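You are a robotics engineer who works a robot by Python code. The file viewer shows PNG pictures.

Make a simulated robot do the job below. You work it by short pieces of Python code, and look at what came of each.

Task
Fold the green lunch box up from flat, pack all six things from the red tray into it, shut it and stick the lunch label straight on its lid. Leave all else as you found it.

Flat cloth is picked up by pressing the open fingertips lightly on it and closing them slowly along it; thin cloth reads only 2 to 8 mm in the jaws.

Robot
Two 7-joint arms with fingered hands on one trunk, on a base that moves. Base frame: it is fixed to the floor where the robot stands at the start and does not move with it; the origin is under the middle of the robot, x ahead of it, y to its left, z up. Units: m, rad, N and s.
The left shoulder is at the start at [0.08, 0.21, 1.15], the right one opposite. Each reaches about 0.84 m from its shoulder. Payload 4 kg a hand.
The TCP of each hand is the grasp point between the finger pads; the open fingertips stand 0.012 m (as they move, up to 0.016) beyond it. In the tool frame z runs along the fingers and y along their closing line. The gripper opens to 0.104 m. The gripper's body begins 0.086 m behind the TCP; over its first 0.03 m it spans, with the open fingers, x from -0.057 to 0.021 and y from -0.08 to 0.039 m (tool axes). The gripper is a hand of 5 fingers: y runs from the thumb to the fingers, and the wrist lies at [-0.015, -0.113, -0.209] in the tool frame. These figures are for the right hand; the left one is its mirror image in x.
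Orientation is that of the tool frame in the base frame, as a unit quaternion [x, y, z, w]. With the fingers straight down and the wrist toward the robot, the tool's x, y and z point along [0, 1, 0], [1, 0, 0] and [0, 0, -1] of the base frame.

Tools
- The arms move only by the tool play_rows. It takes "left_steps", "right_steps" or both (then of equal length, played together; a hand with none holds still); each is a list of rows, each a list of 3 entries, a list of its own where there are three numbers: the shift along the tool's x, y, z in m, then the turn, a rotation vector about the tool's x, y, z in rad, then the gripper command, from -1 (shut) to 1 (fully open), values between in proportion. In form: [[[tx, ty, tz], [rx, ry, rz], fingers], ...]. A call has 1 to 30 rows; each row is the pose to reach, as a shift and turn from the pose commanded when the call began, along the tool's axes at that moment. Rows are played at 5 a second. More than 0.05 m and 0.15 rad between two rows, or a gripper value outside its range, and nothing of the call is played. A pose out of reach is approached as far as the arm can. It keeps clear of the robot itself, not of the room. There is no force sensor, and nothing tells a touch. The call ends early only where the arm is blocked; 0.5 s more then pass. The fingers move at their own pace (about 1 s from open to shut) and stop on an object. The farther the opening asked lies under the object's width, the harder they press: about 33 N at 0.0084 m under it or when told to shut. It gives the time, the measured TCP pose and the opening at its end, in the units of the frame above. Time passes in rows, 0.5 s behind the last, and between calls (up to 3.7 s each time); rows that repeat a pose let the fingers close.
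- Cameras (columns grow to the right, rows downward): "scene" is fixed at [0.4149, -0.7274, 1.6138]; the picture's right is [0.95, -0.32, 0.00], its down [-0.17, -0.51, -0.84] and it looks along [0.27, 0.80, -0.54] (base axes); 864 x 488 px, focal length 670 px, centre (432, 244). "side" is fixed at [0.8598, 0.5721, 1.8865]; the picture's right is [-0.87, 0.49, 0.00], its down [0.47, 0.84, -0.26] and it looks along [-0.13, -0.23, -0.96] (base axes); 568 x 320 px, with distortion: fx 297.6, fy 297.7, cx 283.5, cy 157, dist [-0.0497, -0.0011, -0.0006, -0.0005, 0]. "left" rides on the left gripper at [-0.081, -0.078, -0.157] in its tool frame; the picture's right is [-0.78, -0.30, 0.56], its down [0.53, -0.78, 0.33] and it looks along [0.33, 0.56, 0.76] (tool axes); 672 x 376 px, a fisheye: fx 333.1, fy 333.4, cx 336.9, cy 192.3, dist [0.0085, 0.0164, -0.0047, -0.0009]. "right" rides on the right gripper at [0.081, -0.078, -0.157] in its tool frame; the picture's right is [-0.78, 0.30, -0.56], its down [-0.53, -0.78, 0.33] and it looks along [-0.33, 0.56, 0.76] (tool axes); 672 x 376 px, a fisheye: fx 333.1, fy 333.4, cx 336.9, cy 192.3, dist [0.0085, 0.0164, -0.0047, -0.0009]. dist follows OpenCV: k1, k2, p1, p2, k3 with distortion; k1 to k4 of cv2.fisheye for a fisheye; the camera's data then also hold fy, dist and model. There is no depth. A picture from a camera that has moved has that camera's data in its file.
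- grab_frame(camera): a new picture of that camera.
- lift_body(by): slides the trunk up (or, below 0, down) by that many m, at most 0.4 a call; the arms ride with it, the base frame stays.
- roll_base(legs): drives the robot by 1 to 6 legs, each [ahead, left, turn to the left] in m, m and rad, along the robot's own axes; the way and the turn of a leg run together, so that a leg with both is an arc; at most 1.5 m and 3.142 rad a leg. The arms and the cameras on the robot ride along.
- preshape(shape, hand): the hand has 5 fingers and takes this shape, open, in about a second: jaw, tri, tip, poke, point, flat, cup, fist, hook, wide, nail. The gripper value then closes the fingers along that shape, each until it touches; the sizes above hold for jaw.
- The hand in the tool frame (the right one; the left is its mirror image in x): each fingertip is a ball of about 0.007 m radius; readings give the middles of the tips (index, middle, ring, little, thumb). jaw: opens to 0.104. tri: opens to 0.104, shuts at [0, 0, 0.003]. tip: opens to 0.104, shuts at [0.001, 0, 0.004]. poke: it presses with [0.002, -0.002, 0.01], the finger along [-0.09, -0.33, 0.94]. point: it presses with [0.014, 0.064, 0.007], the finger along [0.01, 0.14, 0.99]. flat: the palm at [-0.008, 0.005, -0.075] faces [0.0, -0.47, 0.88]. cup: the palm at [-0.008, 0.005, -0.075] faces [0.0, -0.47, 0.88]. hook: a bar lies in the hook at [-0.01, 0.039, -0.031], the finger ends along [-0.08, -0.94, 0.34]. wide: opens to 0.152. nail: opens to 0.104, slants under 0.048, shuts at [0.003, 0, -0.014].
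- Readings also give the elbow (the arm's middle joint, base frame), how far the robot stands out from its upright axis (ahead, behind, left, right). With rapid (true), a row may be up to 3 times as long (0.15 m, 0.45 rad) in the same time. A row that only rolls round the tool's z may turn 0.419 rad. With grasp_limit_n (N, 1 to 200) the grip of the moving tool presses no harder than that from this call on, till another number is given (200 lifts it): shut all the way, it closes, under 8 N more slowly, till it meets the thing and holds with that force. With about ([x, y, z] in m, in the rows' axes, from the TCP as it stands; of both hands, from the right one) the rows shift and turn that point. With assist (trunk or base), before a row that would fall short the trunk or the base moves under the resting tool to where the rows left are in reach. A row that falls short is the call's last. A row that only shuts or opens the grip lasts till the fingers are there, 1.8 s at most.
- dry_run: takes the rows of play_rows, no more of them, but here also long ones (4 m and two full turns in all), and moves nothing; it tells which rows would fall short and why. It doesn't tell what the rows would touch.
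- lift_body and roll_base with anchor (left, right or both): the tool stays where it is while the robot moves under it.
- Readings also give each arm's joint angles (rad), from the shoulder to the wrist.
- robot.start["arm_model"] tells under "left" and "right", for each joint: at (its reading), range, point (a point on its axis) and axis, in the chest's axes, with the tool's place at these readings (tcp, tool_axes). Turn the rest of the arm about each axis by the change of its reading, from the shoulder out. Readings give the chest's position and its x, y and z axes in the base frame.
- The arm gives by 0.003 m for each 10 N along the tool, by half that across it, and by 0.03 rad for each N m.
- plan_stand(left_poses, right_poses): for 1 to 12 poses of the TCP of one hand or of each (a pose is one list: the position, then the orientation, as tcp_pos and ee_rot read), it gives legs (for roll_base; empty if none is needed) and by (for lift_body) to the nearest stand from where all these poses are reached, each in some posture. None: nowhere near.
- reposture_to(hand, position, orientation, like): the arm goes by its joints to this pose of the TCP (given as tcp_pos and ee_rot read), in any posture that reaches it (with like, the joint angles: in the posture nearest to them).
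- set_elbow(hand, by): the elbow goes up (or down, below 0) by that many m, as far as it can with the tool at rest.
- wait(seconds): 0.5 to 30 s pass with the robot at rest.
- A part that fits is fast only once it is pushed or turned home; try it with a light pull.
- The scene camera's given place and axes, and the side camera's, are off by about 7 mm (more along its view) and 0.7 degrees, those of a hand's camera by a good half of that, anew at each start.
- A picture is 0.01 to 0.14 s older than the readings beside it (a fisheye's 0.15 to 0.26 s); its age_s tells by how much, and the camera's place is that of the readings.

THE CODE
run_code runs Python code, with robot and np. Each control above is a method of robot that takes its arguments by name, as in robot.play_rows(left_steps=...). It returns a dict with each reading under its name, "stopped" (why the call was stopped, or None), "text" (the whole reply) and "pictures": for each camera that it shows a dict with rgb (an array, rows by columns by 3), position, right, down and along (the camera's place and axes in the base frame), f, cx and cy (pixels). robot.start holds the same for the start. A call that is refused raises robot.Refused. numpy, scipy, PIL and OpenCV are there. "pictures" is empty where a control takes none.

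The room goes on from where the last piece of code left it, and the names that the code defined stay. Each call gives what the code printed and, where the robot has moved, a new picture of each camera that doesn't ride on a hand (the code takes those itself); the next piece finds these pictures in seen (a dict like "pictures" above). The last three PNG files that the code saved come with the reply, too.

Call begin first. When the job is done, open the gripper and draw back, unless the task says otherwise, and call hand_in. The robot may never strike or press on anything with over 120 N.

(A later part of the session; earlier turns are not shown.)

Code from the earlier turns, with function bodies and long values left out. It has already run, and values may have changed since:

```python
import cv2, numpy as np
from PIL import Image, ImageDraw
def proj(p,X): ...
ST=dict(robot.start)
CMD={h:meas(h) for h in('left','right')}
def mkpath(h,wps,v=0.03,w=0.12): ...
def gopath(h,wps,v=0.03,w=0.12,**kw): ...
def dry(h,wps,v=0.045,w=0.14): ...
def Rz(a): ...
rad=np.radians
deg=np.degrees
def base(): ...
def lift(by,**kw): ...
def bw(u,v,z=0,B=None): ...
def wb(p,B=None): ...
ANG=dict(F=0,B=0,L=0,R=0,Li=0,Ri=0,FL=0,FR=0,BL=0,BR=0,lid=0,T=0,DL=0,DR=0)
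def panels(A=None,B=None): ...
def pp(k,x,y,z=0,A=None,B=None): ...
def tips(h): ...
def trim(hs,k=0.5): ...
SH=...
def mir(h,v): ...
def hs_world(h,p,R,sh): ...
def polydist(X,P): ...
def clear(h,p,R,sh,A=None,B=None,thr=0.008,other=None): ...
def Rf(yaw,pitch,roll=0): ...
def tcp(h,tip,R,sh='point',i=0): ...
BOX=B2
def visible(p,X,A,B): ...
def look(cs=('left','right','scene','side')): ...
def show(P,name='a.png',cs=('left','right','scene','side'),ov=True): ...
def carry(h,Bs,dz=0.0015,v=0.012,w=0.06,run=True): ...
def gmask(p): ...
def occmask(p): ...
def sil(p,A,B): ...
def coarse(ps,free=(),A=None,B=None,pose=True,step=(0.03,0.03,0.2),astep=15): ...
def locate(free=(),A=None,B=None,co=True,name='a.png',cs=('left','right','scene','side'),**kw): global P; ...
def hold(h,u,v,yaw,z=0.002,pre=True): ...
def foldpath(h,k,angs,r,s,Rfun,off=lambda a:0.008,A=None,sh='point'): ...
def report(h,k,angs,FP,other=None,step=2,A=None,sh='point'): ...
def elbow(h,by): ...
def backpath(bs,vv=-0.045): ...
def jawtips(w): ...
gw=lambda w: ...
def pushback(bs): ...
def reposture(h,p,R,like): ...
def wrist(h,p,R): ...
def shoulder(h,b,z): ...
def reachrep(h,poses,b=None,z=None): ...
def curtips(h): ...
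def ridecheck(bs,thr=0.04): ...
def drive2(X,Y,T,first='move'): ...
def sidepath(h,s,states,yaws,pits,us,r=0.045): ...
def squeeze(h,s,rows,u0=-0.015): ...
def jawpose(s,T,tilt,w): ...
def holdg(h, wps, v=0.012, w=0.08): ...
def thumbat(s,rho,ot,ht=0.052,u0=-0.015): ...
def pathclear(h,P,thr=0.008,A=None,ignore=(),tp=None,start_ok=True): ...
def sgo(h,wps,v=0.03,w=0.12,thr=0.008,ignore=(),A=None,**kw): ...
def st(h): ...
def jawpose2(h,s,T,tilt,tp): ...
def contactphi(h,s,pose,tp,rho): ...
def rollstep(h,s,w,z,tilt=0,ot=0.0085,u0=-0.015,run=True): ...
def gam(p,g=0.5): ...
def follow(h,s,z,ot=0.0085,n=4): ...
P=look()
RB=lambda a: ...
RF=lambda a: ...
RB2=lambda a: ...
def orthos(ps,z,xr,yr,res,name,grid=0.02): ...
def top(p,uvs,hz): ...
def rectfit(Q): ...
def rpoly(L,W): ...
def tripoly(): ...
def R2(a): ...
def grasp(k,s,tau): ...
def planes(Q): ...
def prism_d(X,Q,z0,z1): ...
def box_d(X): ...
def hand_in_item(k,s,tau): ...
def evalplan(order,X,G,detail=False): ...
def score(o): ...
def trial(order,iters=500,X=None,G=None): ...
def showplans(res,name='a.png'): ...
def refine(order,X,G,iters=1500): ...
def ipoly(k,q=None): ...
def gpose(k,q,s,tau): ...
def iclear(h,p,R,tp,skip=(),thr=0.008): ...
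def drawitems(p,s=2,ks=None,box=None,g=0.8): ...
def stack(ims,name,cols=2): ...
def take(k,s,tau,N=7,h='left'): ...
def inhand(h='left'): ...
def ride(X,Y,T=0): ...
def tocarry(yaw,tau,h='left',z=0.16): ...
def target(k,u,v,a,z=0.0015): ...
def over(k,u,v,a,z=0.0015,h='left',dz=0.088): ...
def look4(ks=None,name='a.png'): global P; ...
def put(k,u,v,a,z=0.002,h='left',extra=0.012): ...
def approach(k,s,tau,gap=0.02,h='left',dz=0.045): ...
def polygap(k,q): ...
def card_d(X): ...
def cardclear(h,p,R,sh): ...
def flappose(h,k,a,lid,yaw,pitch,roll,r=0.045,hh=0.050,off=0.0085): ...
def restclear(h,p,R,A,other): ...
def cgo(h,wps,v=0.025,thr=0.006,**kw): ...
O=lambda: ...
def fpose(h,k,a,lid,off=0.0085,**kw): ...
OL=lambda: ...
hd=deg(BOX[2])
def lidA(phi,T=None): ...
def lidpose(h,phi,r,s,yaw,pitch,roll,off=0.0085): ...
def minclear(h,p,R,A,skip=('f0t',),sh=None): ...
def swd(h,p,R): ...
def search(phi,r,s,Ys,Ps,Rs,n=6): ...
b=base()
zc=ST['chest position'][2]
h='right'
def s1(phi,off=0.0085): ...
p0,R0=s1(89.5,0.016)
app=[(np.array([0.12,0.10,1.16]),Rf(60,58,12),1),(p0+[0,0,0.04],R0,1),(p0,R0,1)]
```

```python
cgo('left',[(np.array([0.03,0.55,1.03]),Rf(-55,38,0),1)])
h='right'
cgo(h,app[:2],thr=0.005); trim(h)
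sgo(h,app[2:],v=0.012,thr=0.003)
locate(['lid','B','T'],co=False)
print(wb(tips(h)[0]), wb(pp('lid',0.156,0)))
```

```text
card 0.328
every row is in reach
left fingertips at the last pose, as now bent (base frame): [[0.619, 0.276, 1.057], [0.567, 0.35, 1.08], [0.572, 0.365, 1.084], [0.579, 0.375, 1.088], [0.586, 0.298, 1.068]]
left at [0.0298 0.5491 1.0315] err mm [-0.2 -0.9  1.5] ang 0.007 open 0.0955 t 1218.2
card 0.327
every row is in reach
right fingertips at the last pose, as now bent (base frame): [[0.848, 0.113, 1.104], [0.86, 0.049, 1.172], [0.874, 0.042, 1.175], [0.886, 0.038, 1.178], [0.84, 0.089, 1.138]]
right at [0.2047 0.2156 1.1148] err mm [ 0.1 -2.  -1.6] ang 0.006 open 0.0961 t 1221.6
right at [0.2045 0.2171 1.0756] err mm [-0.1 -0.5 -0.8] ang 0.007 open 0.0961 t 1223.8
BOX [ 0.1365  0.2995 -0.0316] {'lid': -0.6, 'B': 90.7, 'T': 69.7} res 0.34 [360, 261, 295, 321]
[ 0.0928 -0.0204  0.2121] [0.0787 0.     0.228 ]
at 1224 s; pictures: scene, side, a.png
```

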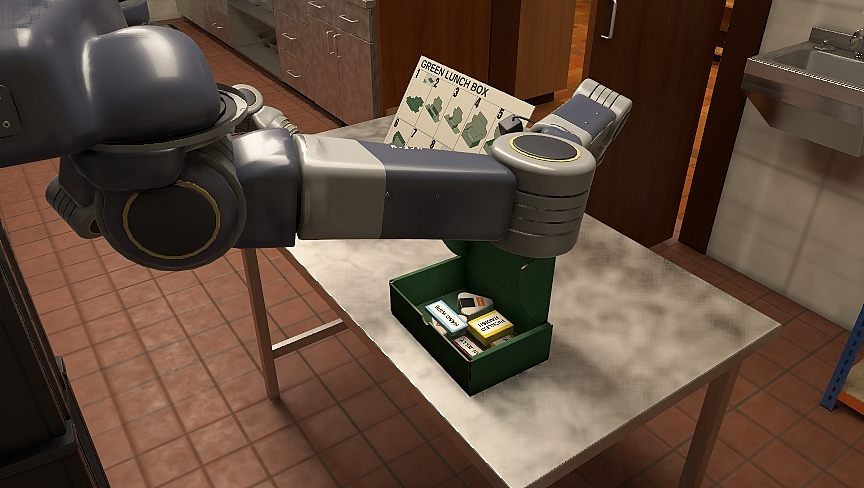

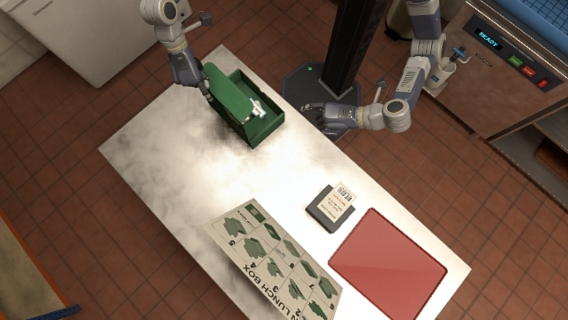

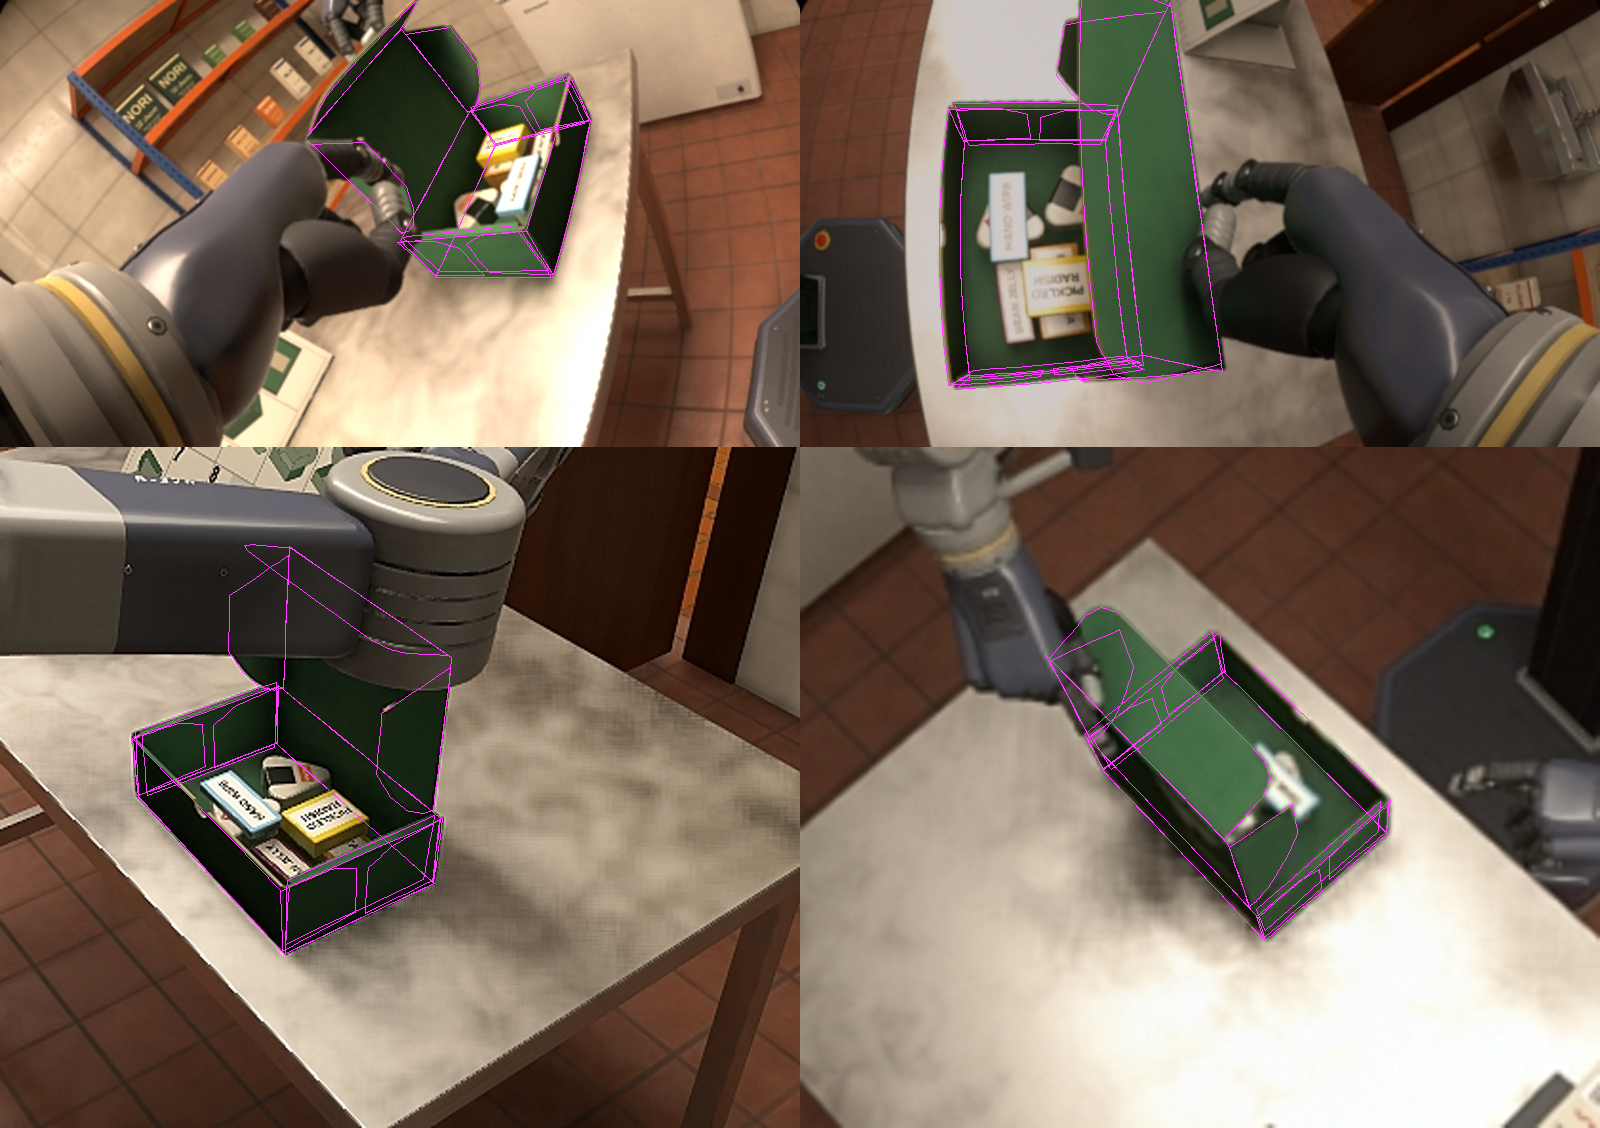

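```python
def s1(phi,off=0.0085): return lidpose(h,phi,np.interp(phi,[33,89],[0.135,0.140]),-0.02,np.interp(phi,[33,89],[70,80]),np.interp(phi,[33,89],[62,72]),np.interp(phi,[33,89],[20,25]),off)
gopath(h,[(*s1(phi),1) for phi in (89,82,75,68,60)],v=0.012)
locate(['lid','B','T','DL','DR'],A=lidA(61),co=False)
print(180-ANG['lid']-ANG['B'])
```

```text
right at [0.1278 0.2199 1.0505] err mm [ 1.  -0.  -2.1] ang 0.003 open 0.0001 t 1226.6
BOX [ 0.1357  0.2985 -0.0279] {'lid': 22.3, 'B': 94.6, 'T': 71.0, 'DL': 89.0, 'DR': 92.7} res 0.34 [348, 213, 150, 259]
63.10810025445414
at 1227 s; pictures: scene, side, a.png
```

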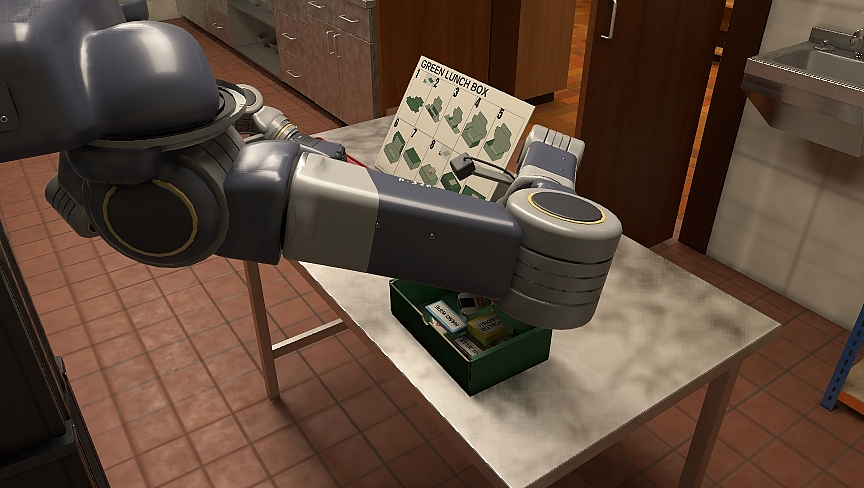

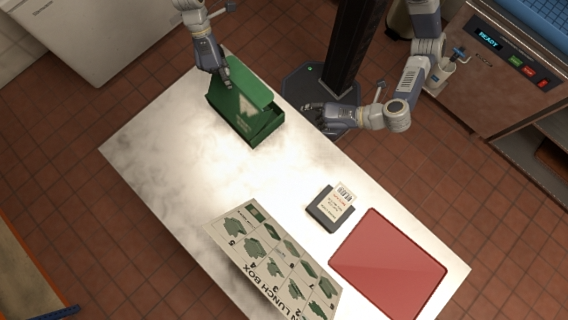

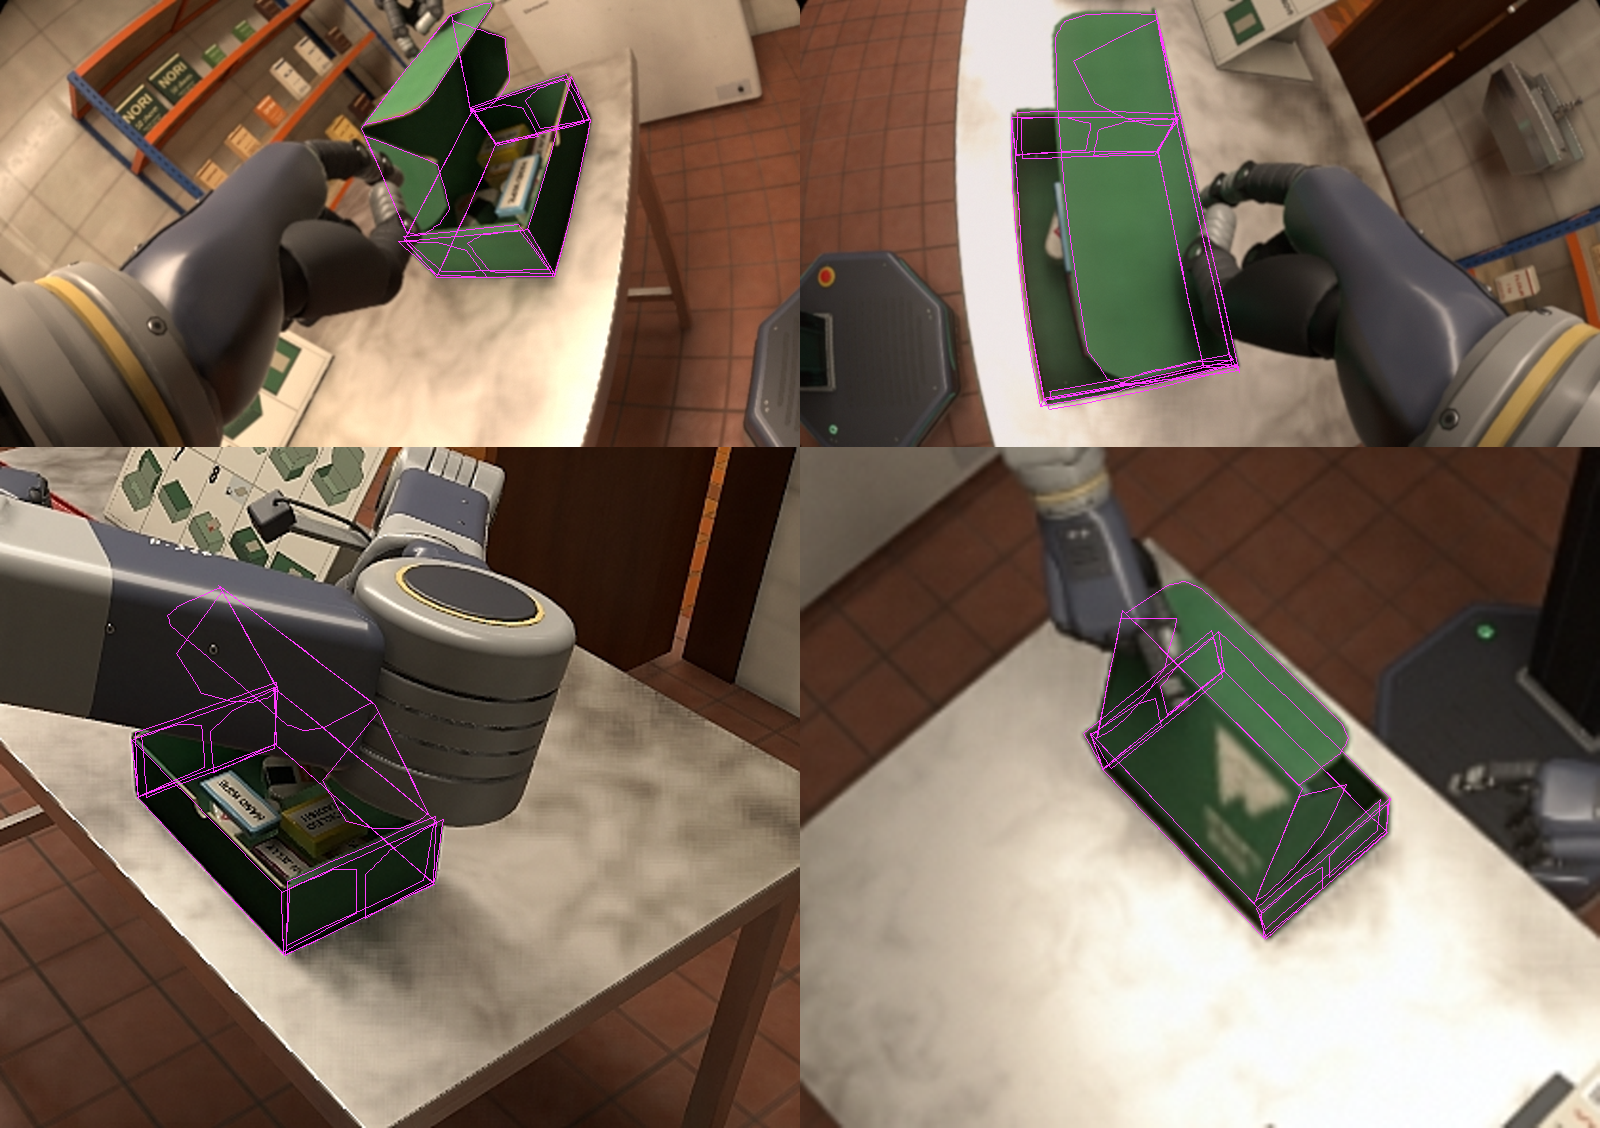

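```python
gopath(h,[(*s1(phi),1) for phi in (55,48)],v=0.008)
locate(['lid','B','T','DL','DR'],A=lidA(49),co=False)
print(180-ANG['lid']-ANG['B'])
def crop(p,X,half,s,g=0.6):
    u,v=proj(p,np.array([X]))[0]; im=np.clip(255*(p['rgb']/255.)**g,0,255).astype(np.uint8)
    I=Image.fromarray(im).crop((int(u-half),int(v-half),int(u+half),int(v+half))); return I.resize((s,s),Image.LANCZOS)
def crops(lst,name='b.png',s=500,g=0.6,cols=3):
    ims=[crop(p,X,half,s,g) for p,X,half in lst]; n=len(ims); W=Image.new('RGB',(s*min(n,cols),s*((n+cols-1)//cols)))
    for i,I in enumerate(ims): W.paste(I,(s*(i%cols),s*(i//cols)))
    W.save(name)
crops([(P['left'],bw(0.03,0.11,0.08),60),(P['left'],bw(0.03,-0.11,0.08),45),(P['right'],bw(0.03,-0.11,0.08),70)])
```

```text
right at [0.0969 0.2197 1.0341] err mm [ 0.4 -0.5  0.4] ang 0.005 open 0.0001 t 1228.7
BOX [ 0.13    0.2978 -0.0548] {'lid': 33.2, 'B': 95.0, 'T': 72.0, 'DL': 88.3, 'DR': 84.0} res 0.43 [322, 264, 84, 267]
51.760814547736715
at 1229 s; pictures: scene, side, a.png, b.png
```

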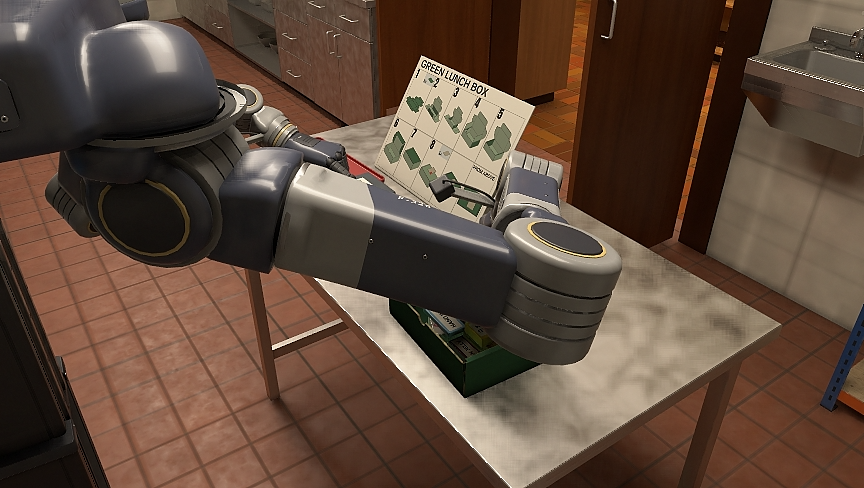

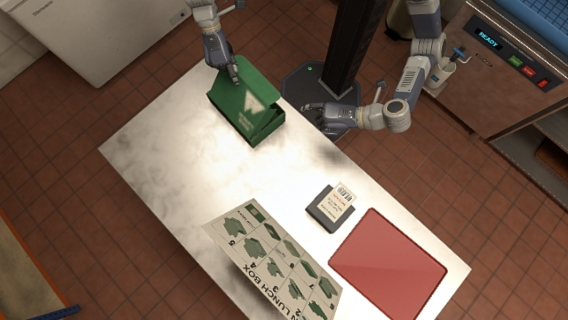

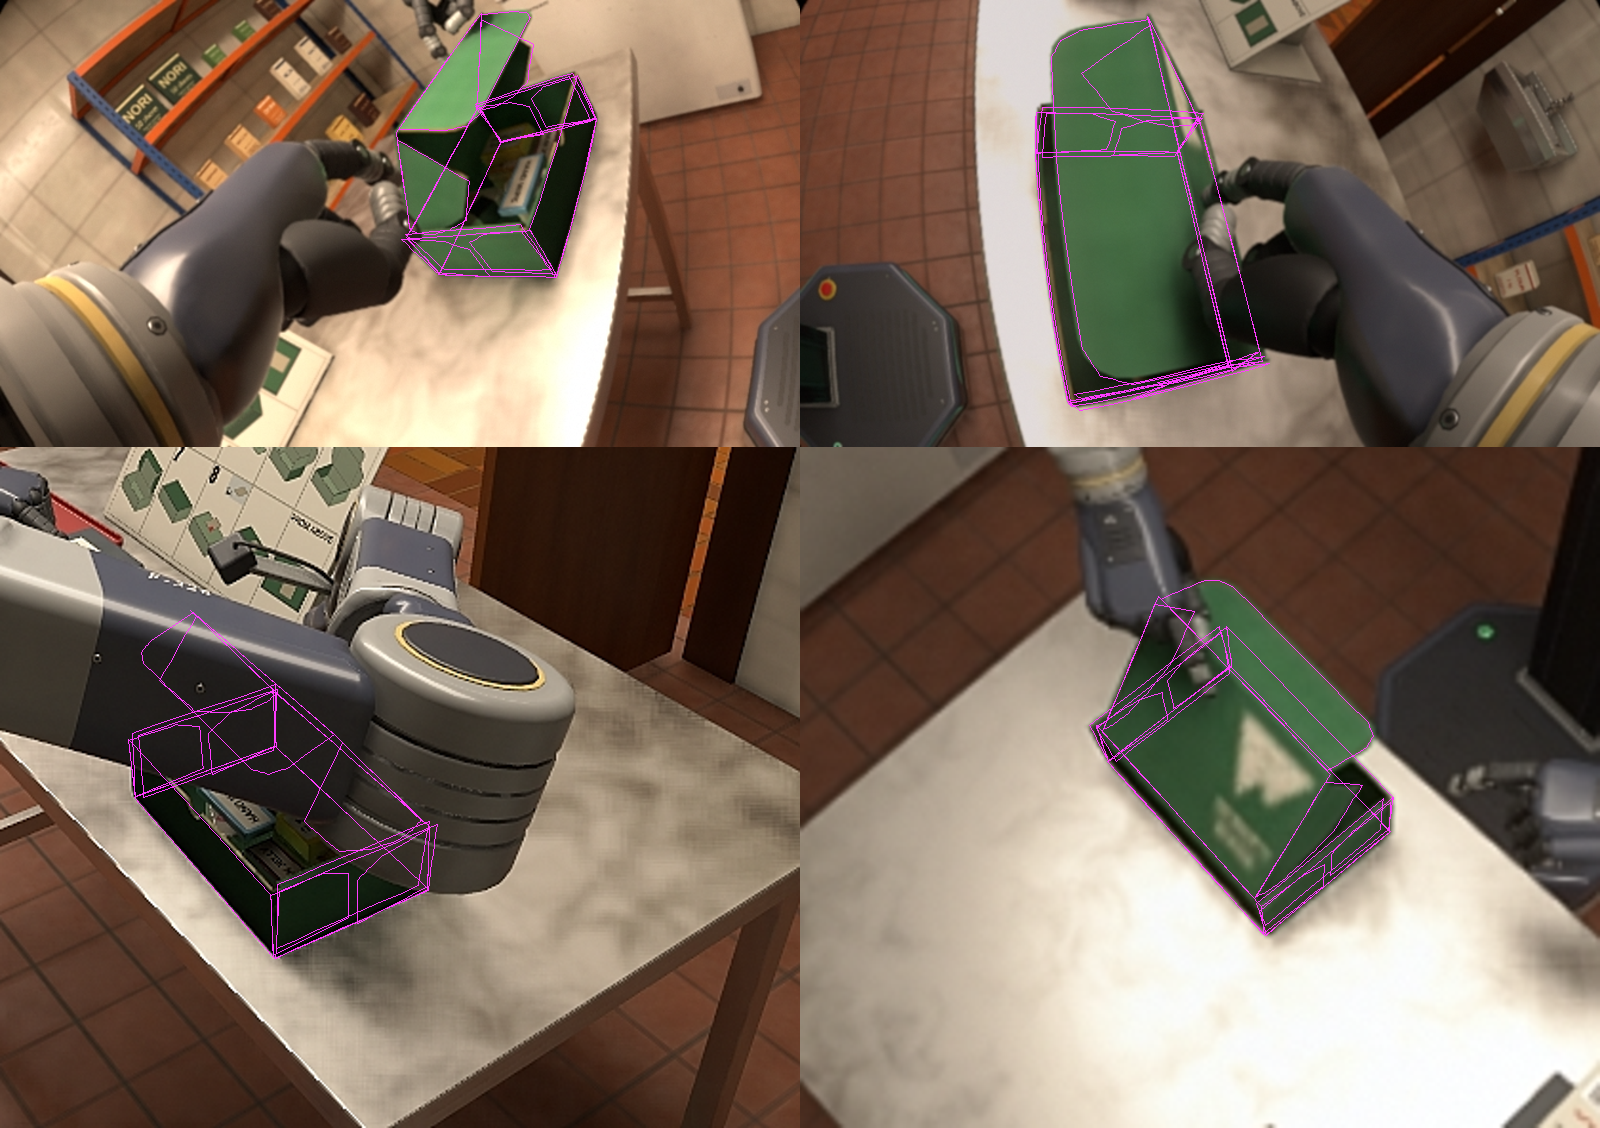

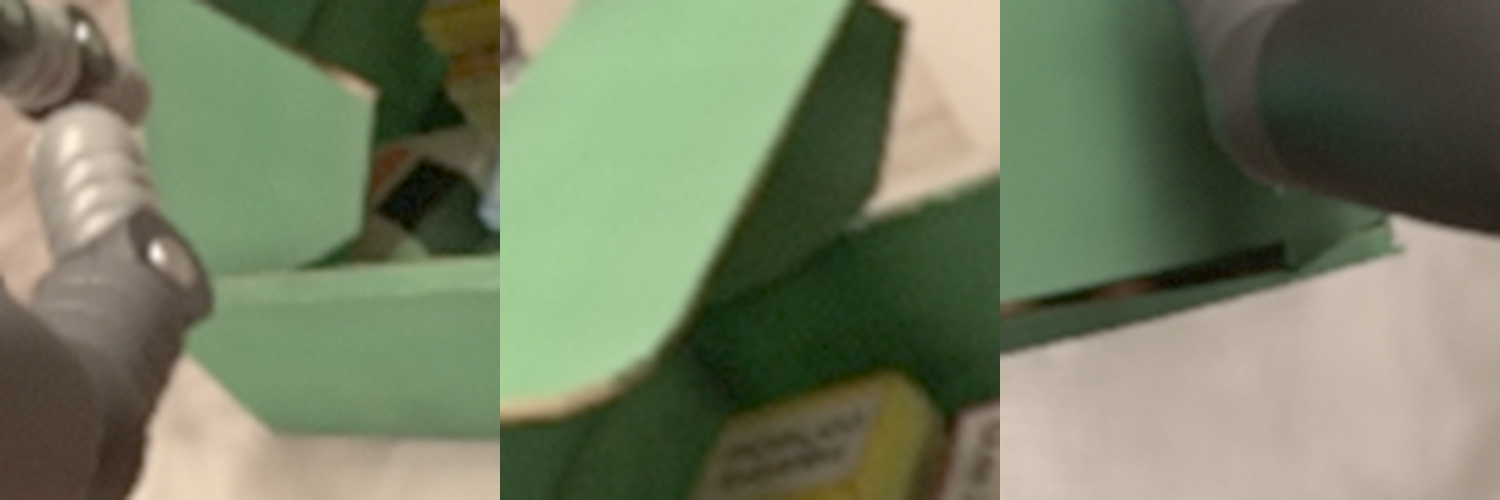

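```python
hd=deg(BOX[2]); ANG['DL']=91; ANG['DR']=91
gopath(h,[(*s1(phi),1) for phi in (46,40)],v=0.008)
locate(['lid','B','T'],A=lidA(41),co=False,name=None); print(180-ANG['lid']-ANG['B'])
gopath(h,[(*s1(phi),1) for phi in (36,31)],v=0.008)
locate(['lid','B','T'],A=lidA(32),co=False); print(180-ANG['lid']-ANG['B'], wb(tips(h)[0]))
crops([(P['left'],bw(0.0,0.11,0.08),70),(P['left'],bw(0.0,-0.11,0.08),50),(P['right'],bw(0.0,-0.11,0.08),90)])
```

```text
right at [0.0742 0.222  1.0173] err mm [ 0.3  0.3 -1.4] ang 0.004 open 0.0 t 1230.4
BOX [ 0.13    0.298  -0.0597] {'lid': 45.8, 'B': 93.9, 'T': 69.2} res 0.43 [280, 182, 45, 260]
40.33377106469901
right at [0.0629 0.2234 1.0017] err mm [1.2 0.4 1.2] ang 0.004 open 0.0959 t 1232.2
BOX [ 0.1296  0.2983 -0.0604] {'lid': 53.7, 'B': 93.3, 'T': 67.6} res 0.45 [254, 151, 21, 254]
32.9195951787959 [-0.0343 -0.0209  0.1502]
at 1233 s; pictures: scene, side, a.png, b.png
```

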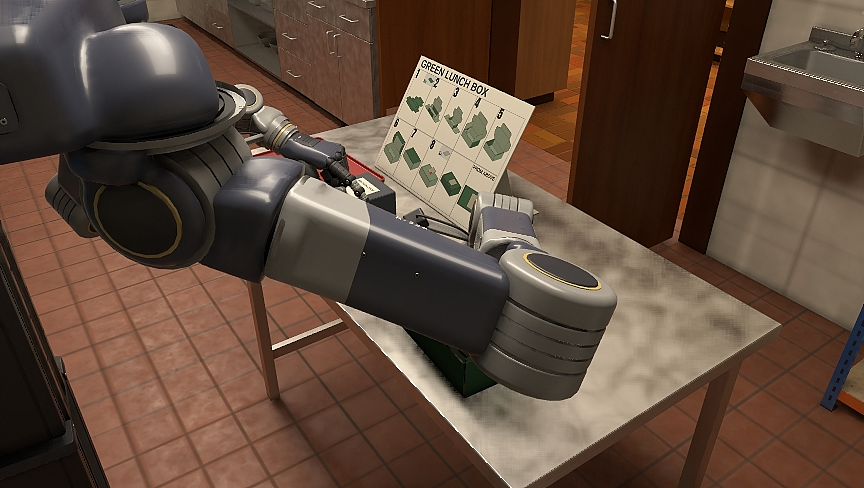

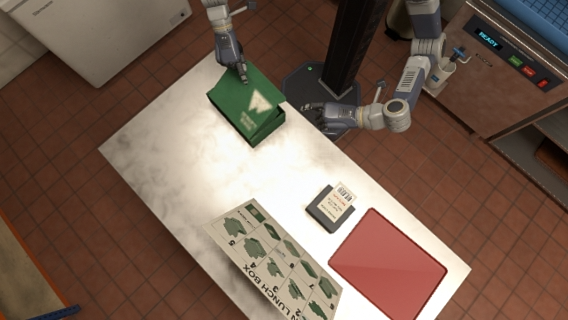

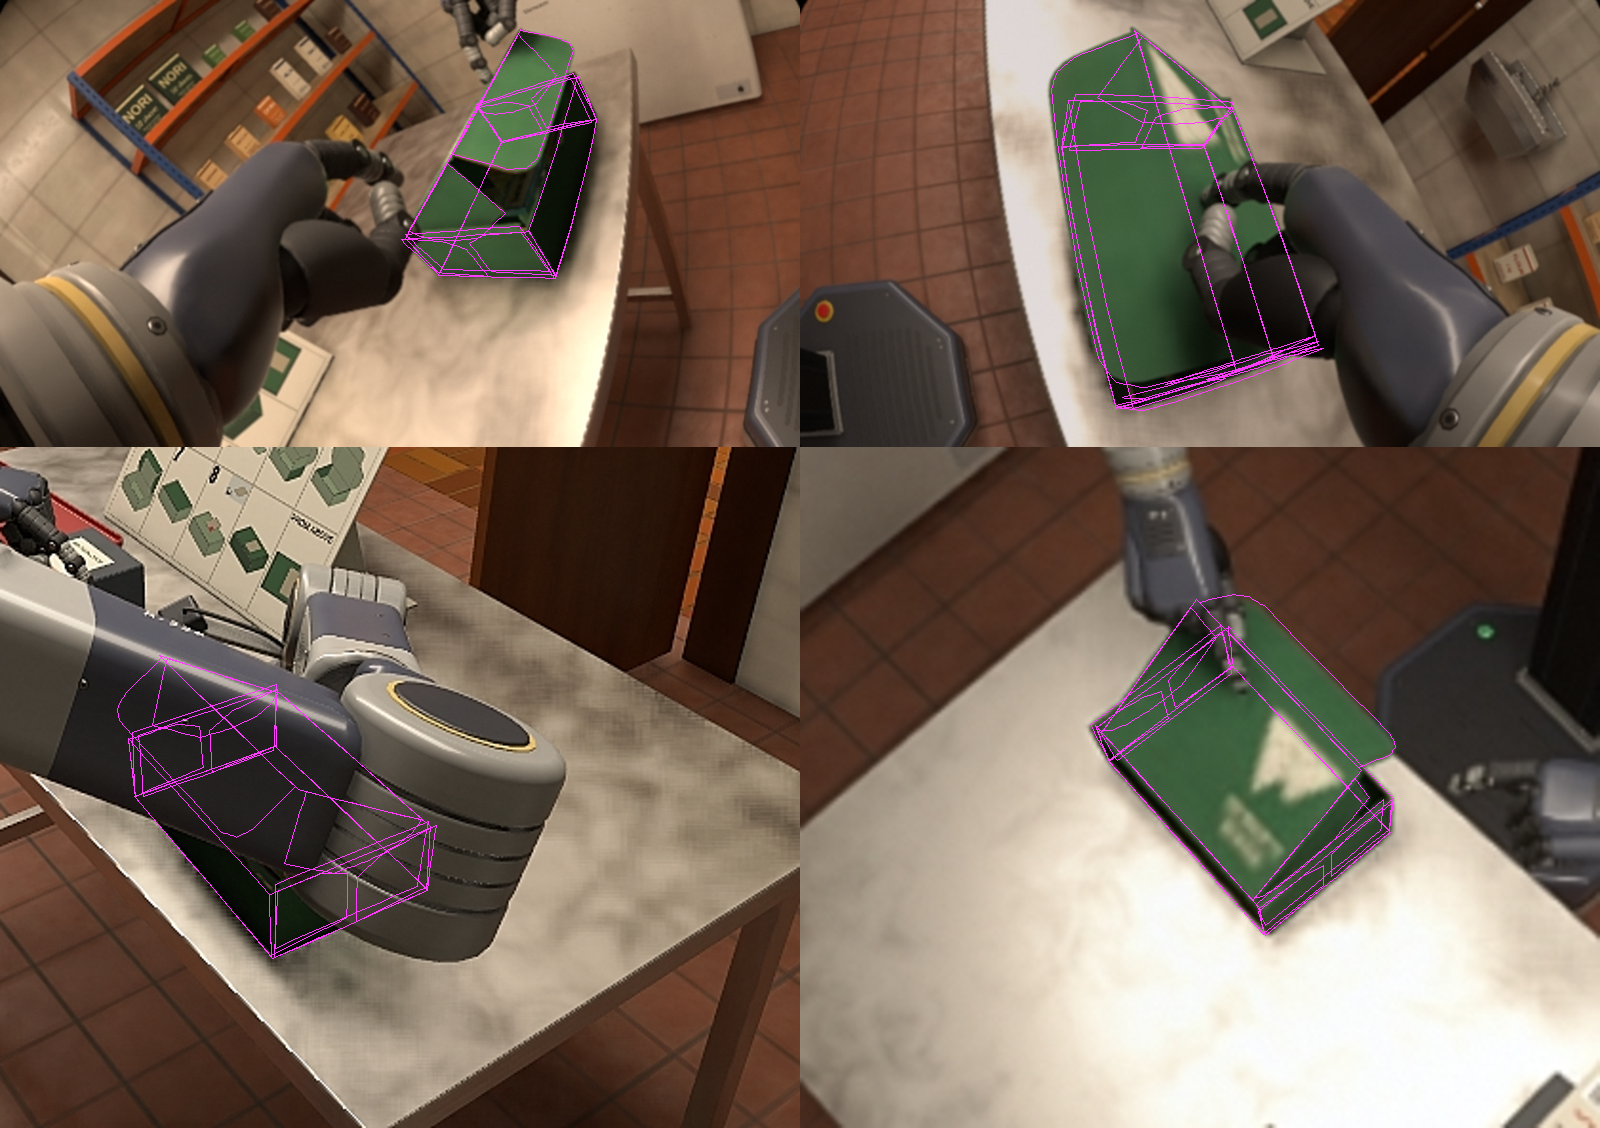

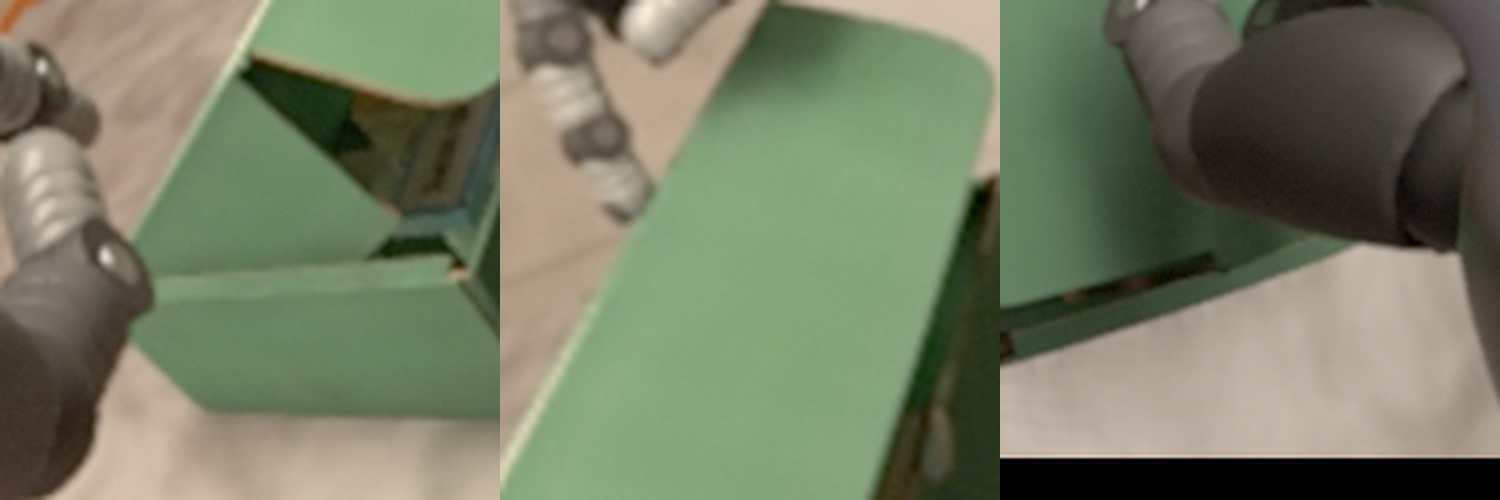

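```python
gopath(h,[(*s1(phi),1) for phi in (40,50,60,70,74)],v=0.012)
locate(['lid','B','T'],A=lidA(60),co=True); print(180-ANG['lid']-ANG['B'], wb(tips(h)[0]))
```

```text
right at [0.1477 0.2169 1.0679] err mm [0.3 0.1 0.1] ang 0.005 open 0.0 t 1235.6
coarse [ 0.13   0.298 -0.059 31.763 94.546 75.839]
BOX [ 0.1303  0.2982 -0.0572] {'lid': 32.9, 'B': 92.8, 'T': 69.1} res 0.41 [328, 155, 215, 274]
54.27117582141646 [ 0.0462 -0.0206  0.2075]
at 1236 s; pictures: scene, side, a.png
```

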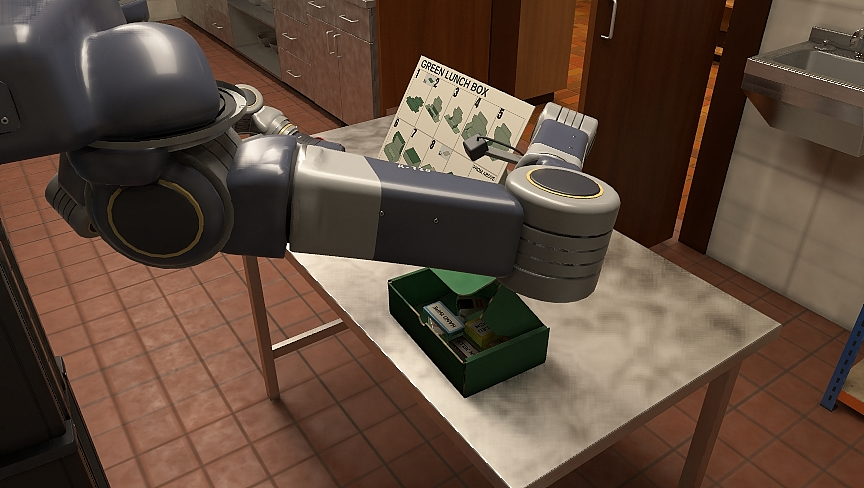

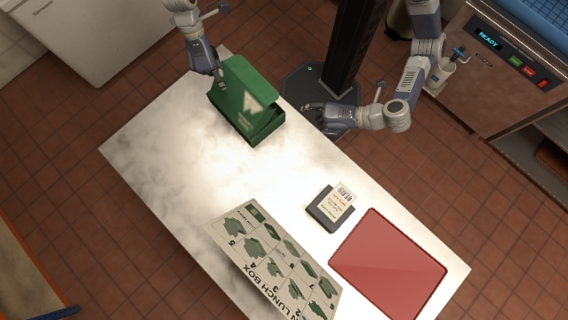

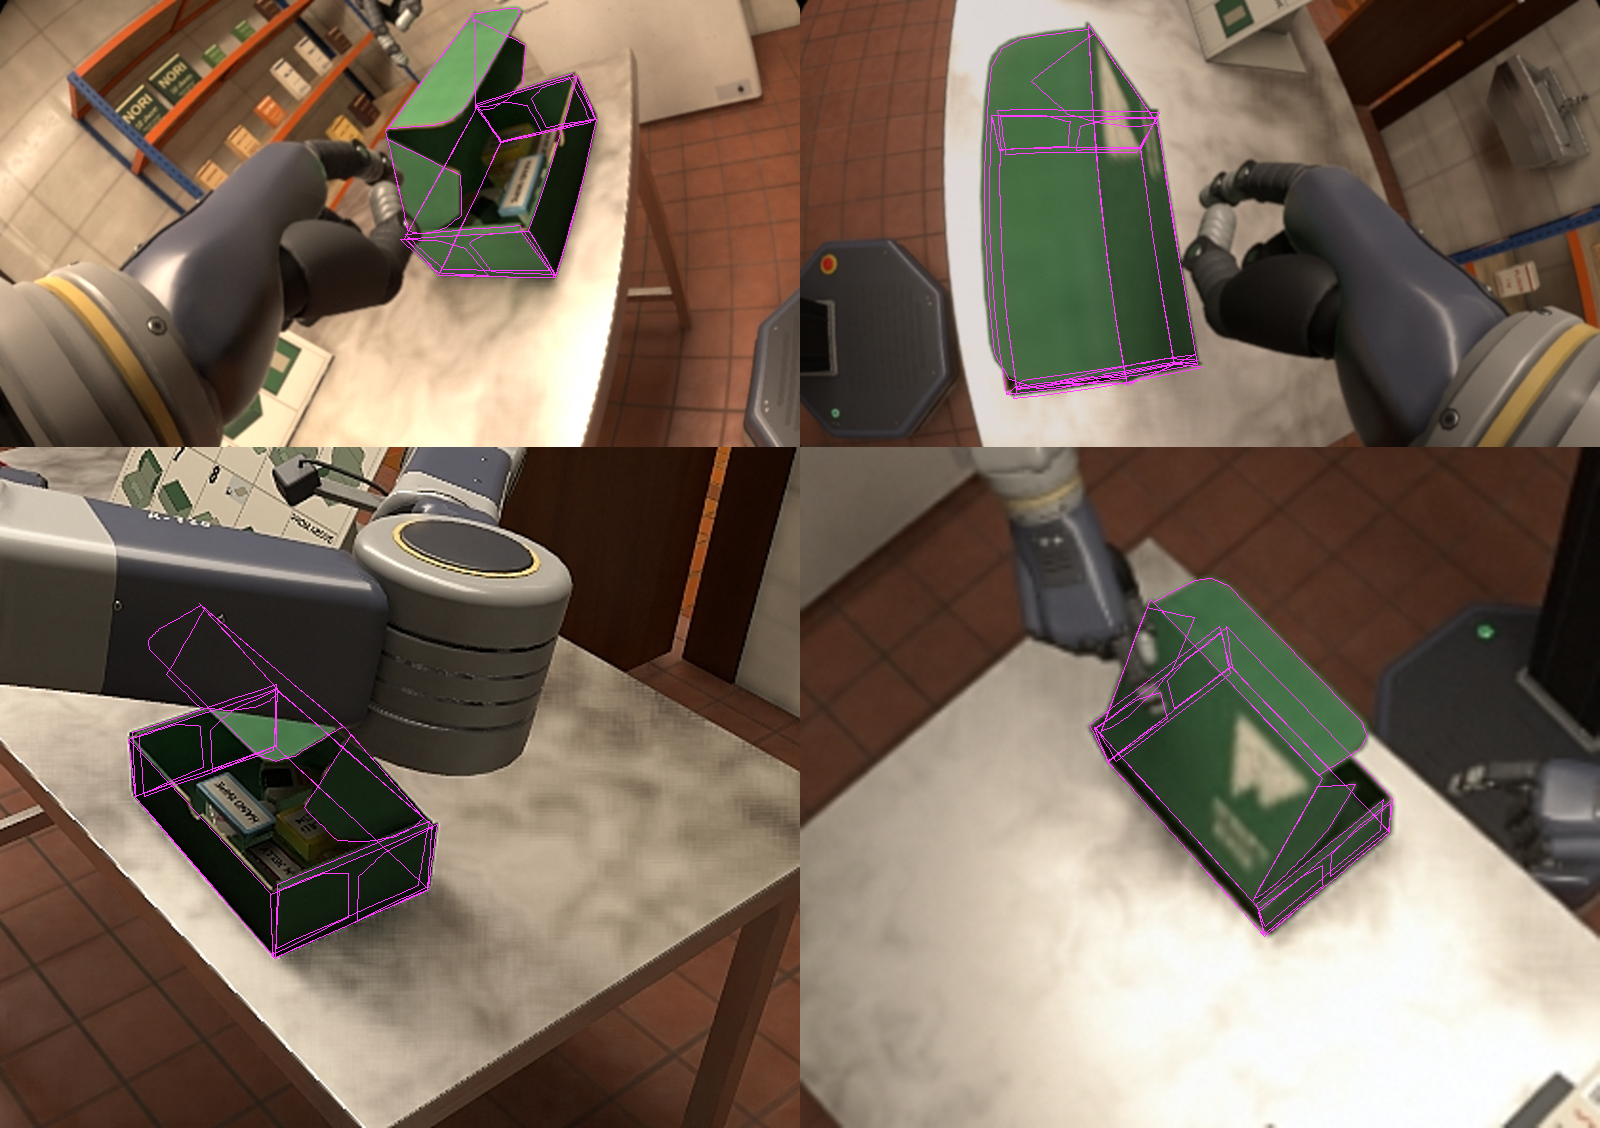

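```python
hd=deg(BOX[2]); du=Rz(BOX[2])[:,0]; dv=Rz(BOX[2])[:,1]; b=base(); zc=ST['chest position'][2]
VS=-0.045
def bstop(y,pt,ro,off=0.0085):
    R=Rf(hd+y,pt,ro); return tcp('right',pp('B',0.059,VS,-off,{'B':91.5}),R),R
out=[]
for y in (60,70,80,90,100):
    for pt in (40,50,60,70,78):
        for ro in (-25,0,25):
            p,R=bstop(y,pt,ro); c=minclear('right',p,R,{}); d=swd('right',p,R)
            if d<0.60: out.append((c,y,pt,ro,round(d,2)))
out.sort(key=lambda o:-o[0][0]); [print(o) for o in out[:12]]
def tuckpose(phi,T,r,pitch,yaw=-30,roll=0,off=0.0085,s=None):
    R=Rf(hd+yaw,pitch,roll); return tcp('left',pp('T',r,VS if s is None else s,-off,lidA(phi,T)),R),R
TP=[(54,69,0.046,58),(47,77,0.045,54),(40,85,0.044,50),(33,93,0.043,46),(27,101,0.042,42),(22,102,0.042,40),(17,101,0.041,40)]
for phi,T,r,pt in TP:
    p,R=tuckpose(phi,T,r,pt); A=lidA(phi,T)
    print(phi,T,'tip',wb(pp('T',0.065,0,0,A)).round(4),'finger',wb(p+R@mir('left',SH['point'][0])).round(4),minclear('left',p,R,A),round(swd('left',p,R),2), clear('left',p,R,curtips('left'),A))
print(wb(pp('F',0.071,0)))
reachrep('left',[tuckpose(*t) for t in TP])
```

```text
((0.0057, 'B', 'f0m'), 80, 78, 0, 0.59)
((0.0038, 'lid', 'tht'), 80, 70, 0, 0.59)
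((0.0037, 'lid', 'f0m'), 60, 78, -25, 0.58)
((0.0036, 'lid', 'thp'), 90, 78, 25, 0.58)
((0.0027, 'lid', 'thp'), 70, 78, 0, 0.57)
((0.0021, 'lid', 'f0m'), 70, 78, -25, 0.6)
((0.0018, 'lid', 'f0m'), 70, 70, -25, 0.59)
((0.0014, 'lid', 'tht'), 60, 70, -25, 0.57)
((0.0007, 'lid', 'tht'), 70, 60, -25, 0.58)
((-0.0003, 'lid', 'thp'), 90, 70, 25, 0.59)
((-0.0024, 'lid', 'thp'), 80, 60, 0, 0.59)
((-0.0025, 'lid', 'thp'), 80, 78, 25, 0.57)
54 69 tip [-0.078   0.      0.1813] finger [-0.0619 -0.045   0.1944] (0.0173, 'T', 'f0m') 0.28 T:f0t 1
47 77 tip [-0.0862  0.      0.1535] finger [-0.0731 -0.045   0.1709] (0.0154, 'T', 'f0m') 0.28 T:f0t 1
40 85 tip [-0.089  -0.      0.1262] finger [-0.0802 -0.045   0.1471] (0.0128, 'T', 'f0m') 0.29 T:f0t 1
33 93 tip [-0.0869 -0.      0.1006] finger [-0.0832 -0.045   0.1239] (0.0097, 'T', 'f0m') 0.31 T:f0t 1
27 101 tip [-0.0804 -0.      0.0803] finger [-0.0823 -0.045   0.1047] (0.0066, 'T', 'f0m') 0.34 T:f0t 1
22 102 tip [-0.0795  0.      0.0663] finger [-0.0838 -0.045   0.0905] (0.0052, 'T', 'f0m') 0.35 T:f0t 1
17 101 tip [-0.0795 -0.      0.0529] finger [-0.0854 -0.045   0.0776] (0.0039, 'T', 'f0m') 0.36 F:f0t -1 | T:f0t 1
[-0.0847  0.      0.0708]
left shoulder-wrist 0.28..0.36 wrist ahead 0.24..0.31 left 0.11..0.14 z 1.06..1.24
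at 1236 s; pictures: none, as the robot has not moved
```

```python
VB=-0.092; VS=-0.068
def bstop(y,pt,ro,off=0.0085,B=91.5):
    R=Rf(hd+y,pt,ro); return tcp('right',pp('B',0.059,VB,-off,{'B':B}),R),R
zc=1.27; out=[]
for y in (55,65,75,85,95):
    for pt in (30,40,50,60,70):
        for ro in (-50,-25,0,25):
            p,R=bstop(y,pt,ro); c=minclear('right',p,R,{}); d=swd('right',p,R)
            if d<0.575: out.append((c,y,pt,ro,round(d,2)))
out.sort(key=lambda o:-o[0][0]); [print(o) for o in out[:14]]
```

```text
((0.007, 'lid', 'tht'), 95, 70, 25, 0.57)
((0.0051, 'B', 'f0m'), 85, 70, 0, 0.57)
((0.0043, 'lid', 'tht'), 75, 70, 0, 0.54)
((0.0043, 'lid', 'tht'), 85, 60, 25, 0.55)
((0.0039, 'R', 'tht'), 85, 60, 0, 0.57)
((0.0038, 'R', 'tht'), 75, 60, 0, 0.54)
((0.0029, 'lid', 'tht'), 85, 70, 25, 0.54)
((0.0024, 'lid', 'f0m'), 65, 70, -25, 0.54)
((0.0023, 'B', 'f0m'), 55, 60, -25, 0.5)
((0.0018, 'DR', 'tht'), 55, 70, -25, 0.52)
((0.0016, 'B', 'f0m'), 65, 60, -25, 0.53)
((0.0015, 'lid', 'tht'), 65, 60, 0, 0.51)
((0.0012, 'B', 'f0m'), 75, 70, -25, 0.56)
((0.001, 'lid', 'f0m'), 75, 60, -25, 0.56)
at 1236 s; pictures: none, as the robot has not moved
```

```python
h='right'; p,R=CMD[h][:2]
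cgo(h,[(p+[0.02,-0.03,0.03],R,1),(np.array([0.19,0.02,1.12]),Rf(65,62,5),1)])
p,R=CMD['left'][:2]
cgo('left',[(np.array([0.0,0.42,1.17]),Rf(-40,50,0),1)])
b=base(); drive2(b[0],b[1]+0.01,rad(4),'turn'); lift(-0.08); b=base(); zc=ST['chest position'][2]
locate(['lid','B','T'],co=False)
hd=deg(BOX[2]); du=Rz(BOX[2])[:,0]; dv=Rz(BOX[2])[:,1]
pb,Rb=bstop(85,70,0,off=0.012,B=ANG['B'])
app=[(pb+0.02*du-0.04*dv+[0,0,0.06],Rb,1),(pb+0.008*du+[0,0,0.02],Rb,1),(pb,Rb,1)]
print(pathclear('right',mkpath('right',app,0.012,0.08),0.006)); reachrep('right',app); r=dry('right',app)
reachrep('left',[tuckpose(*t) for t in TP]); r=dry('left',[(*tuckpose(*t),1) for t in TP])
```

```text
card 0.349
every row is in reach
right fingertips at the last pose, as now bent (base frame): [[0.883, -0.079, 1.12], [0.892, -0.153, 1.177], [0.906, -0.159, 1.182], [0.918, -0.162, 1.185], [0.872, -0.109, 1.147]]
right at [0.1901 0.0208 1.121 ] err mm [0.1 0.8 1. ] ang 0.005 open 0.0 t 1238.4
card 0.336
every row is in reach
left fingertips at the last pose, as now bent (base frame): [[0.641, 0.152, 1.185], [0.577, 0.207, 1.226], [0.579, 0.223, 1.231], [0.584, 0.234, 1.235], [0.605, 0.164, 1.204]]
left at [-0.0018  0.4201  1.1701] err mm [-1.8  0.1  0.1] ang 0.003 open 0.0955 t 1240.6
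ride: clear
base [-0.3991  0.3106  0.0735] None
chest [0.242, -0.029, 1.2938] None
BOX [ 0.1304  0.2997 -0.0561] {'lid': 34.5, 'B': 91.8, 'T': 69.9} res 0.3 [340, 196, 40, 283]
{'B': (0.005, 'f0t', 13), 'lid': (0.006, 'f0t', 13)}
right shoulder-wrist 0.55..0.56 wrist ahead 0.60..0.62 left -0.34..-0.30 z 1.14..1.20
every row is in reach
right fingertips at the last pose, as now bent (base frame): [[0.856, 0.04, 0.912], [0.888, -0.017, 0.979], [0.903, -0.018, 0.984], [0.915, -0.015, 0.988], [0.856, 0.012, 0.943]]
left shoulder-wrist 0.29..0.33 wrist ahead 0.26..0.32 left 0.03..0.06 z 1.06..1.24
every row is in reach
left fingertips at the last pose, as now bent (base frame): [[0.682, 0.025, 0.929], [0.606, 0.073, 0.956], [0.606, 0.089, 0.96], [0.608, 0.101, 0.964], [0.642, 0.033, 0.942]]
at 1246 s; pictures: scene, side, a.png
```

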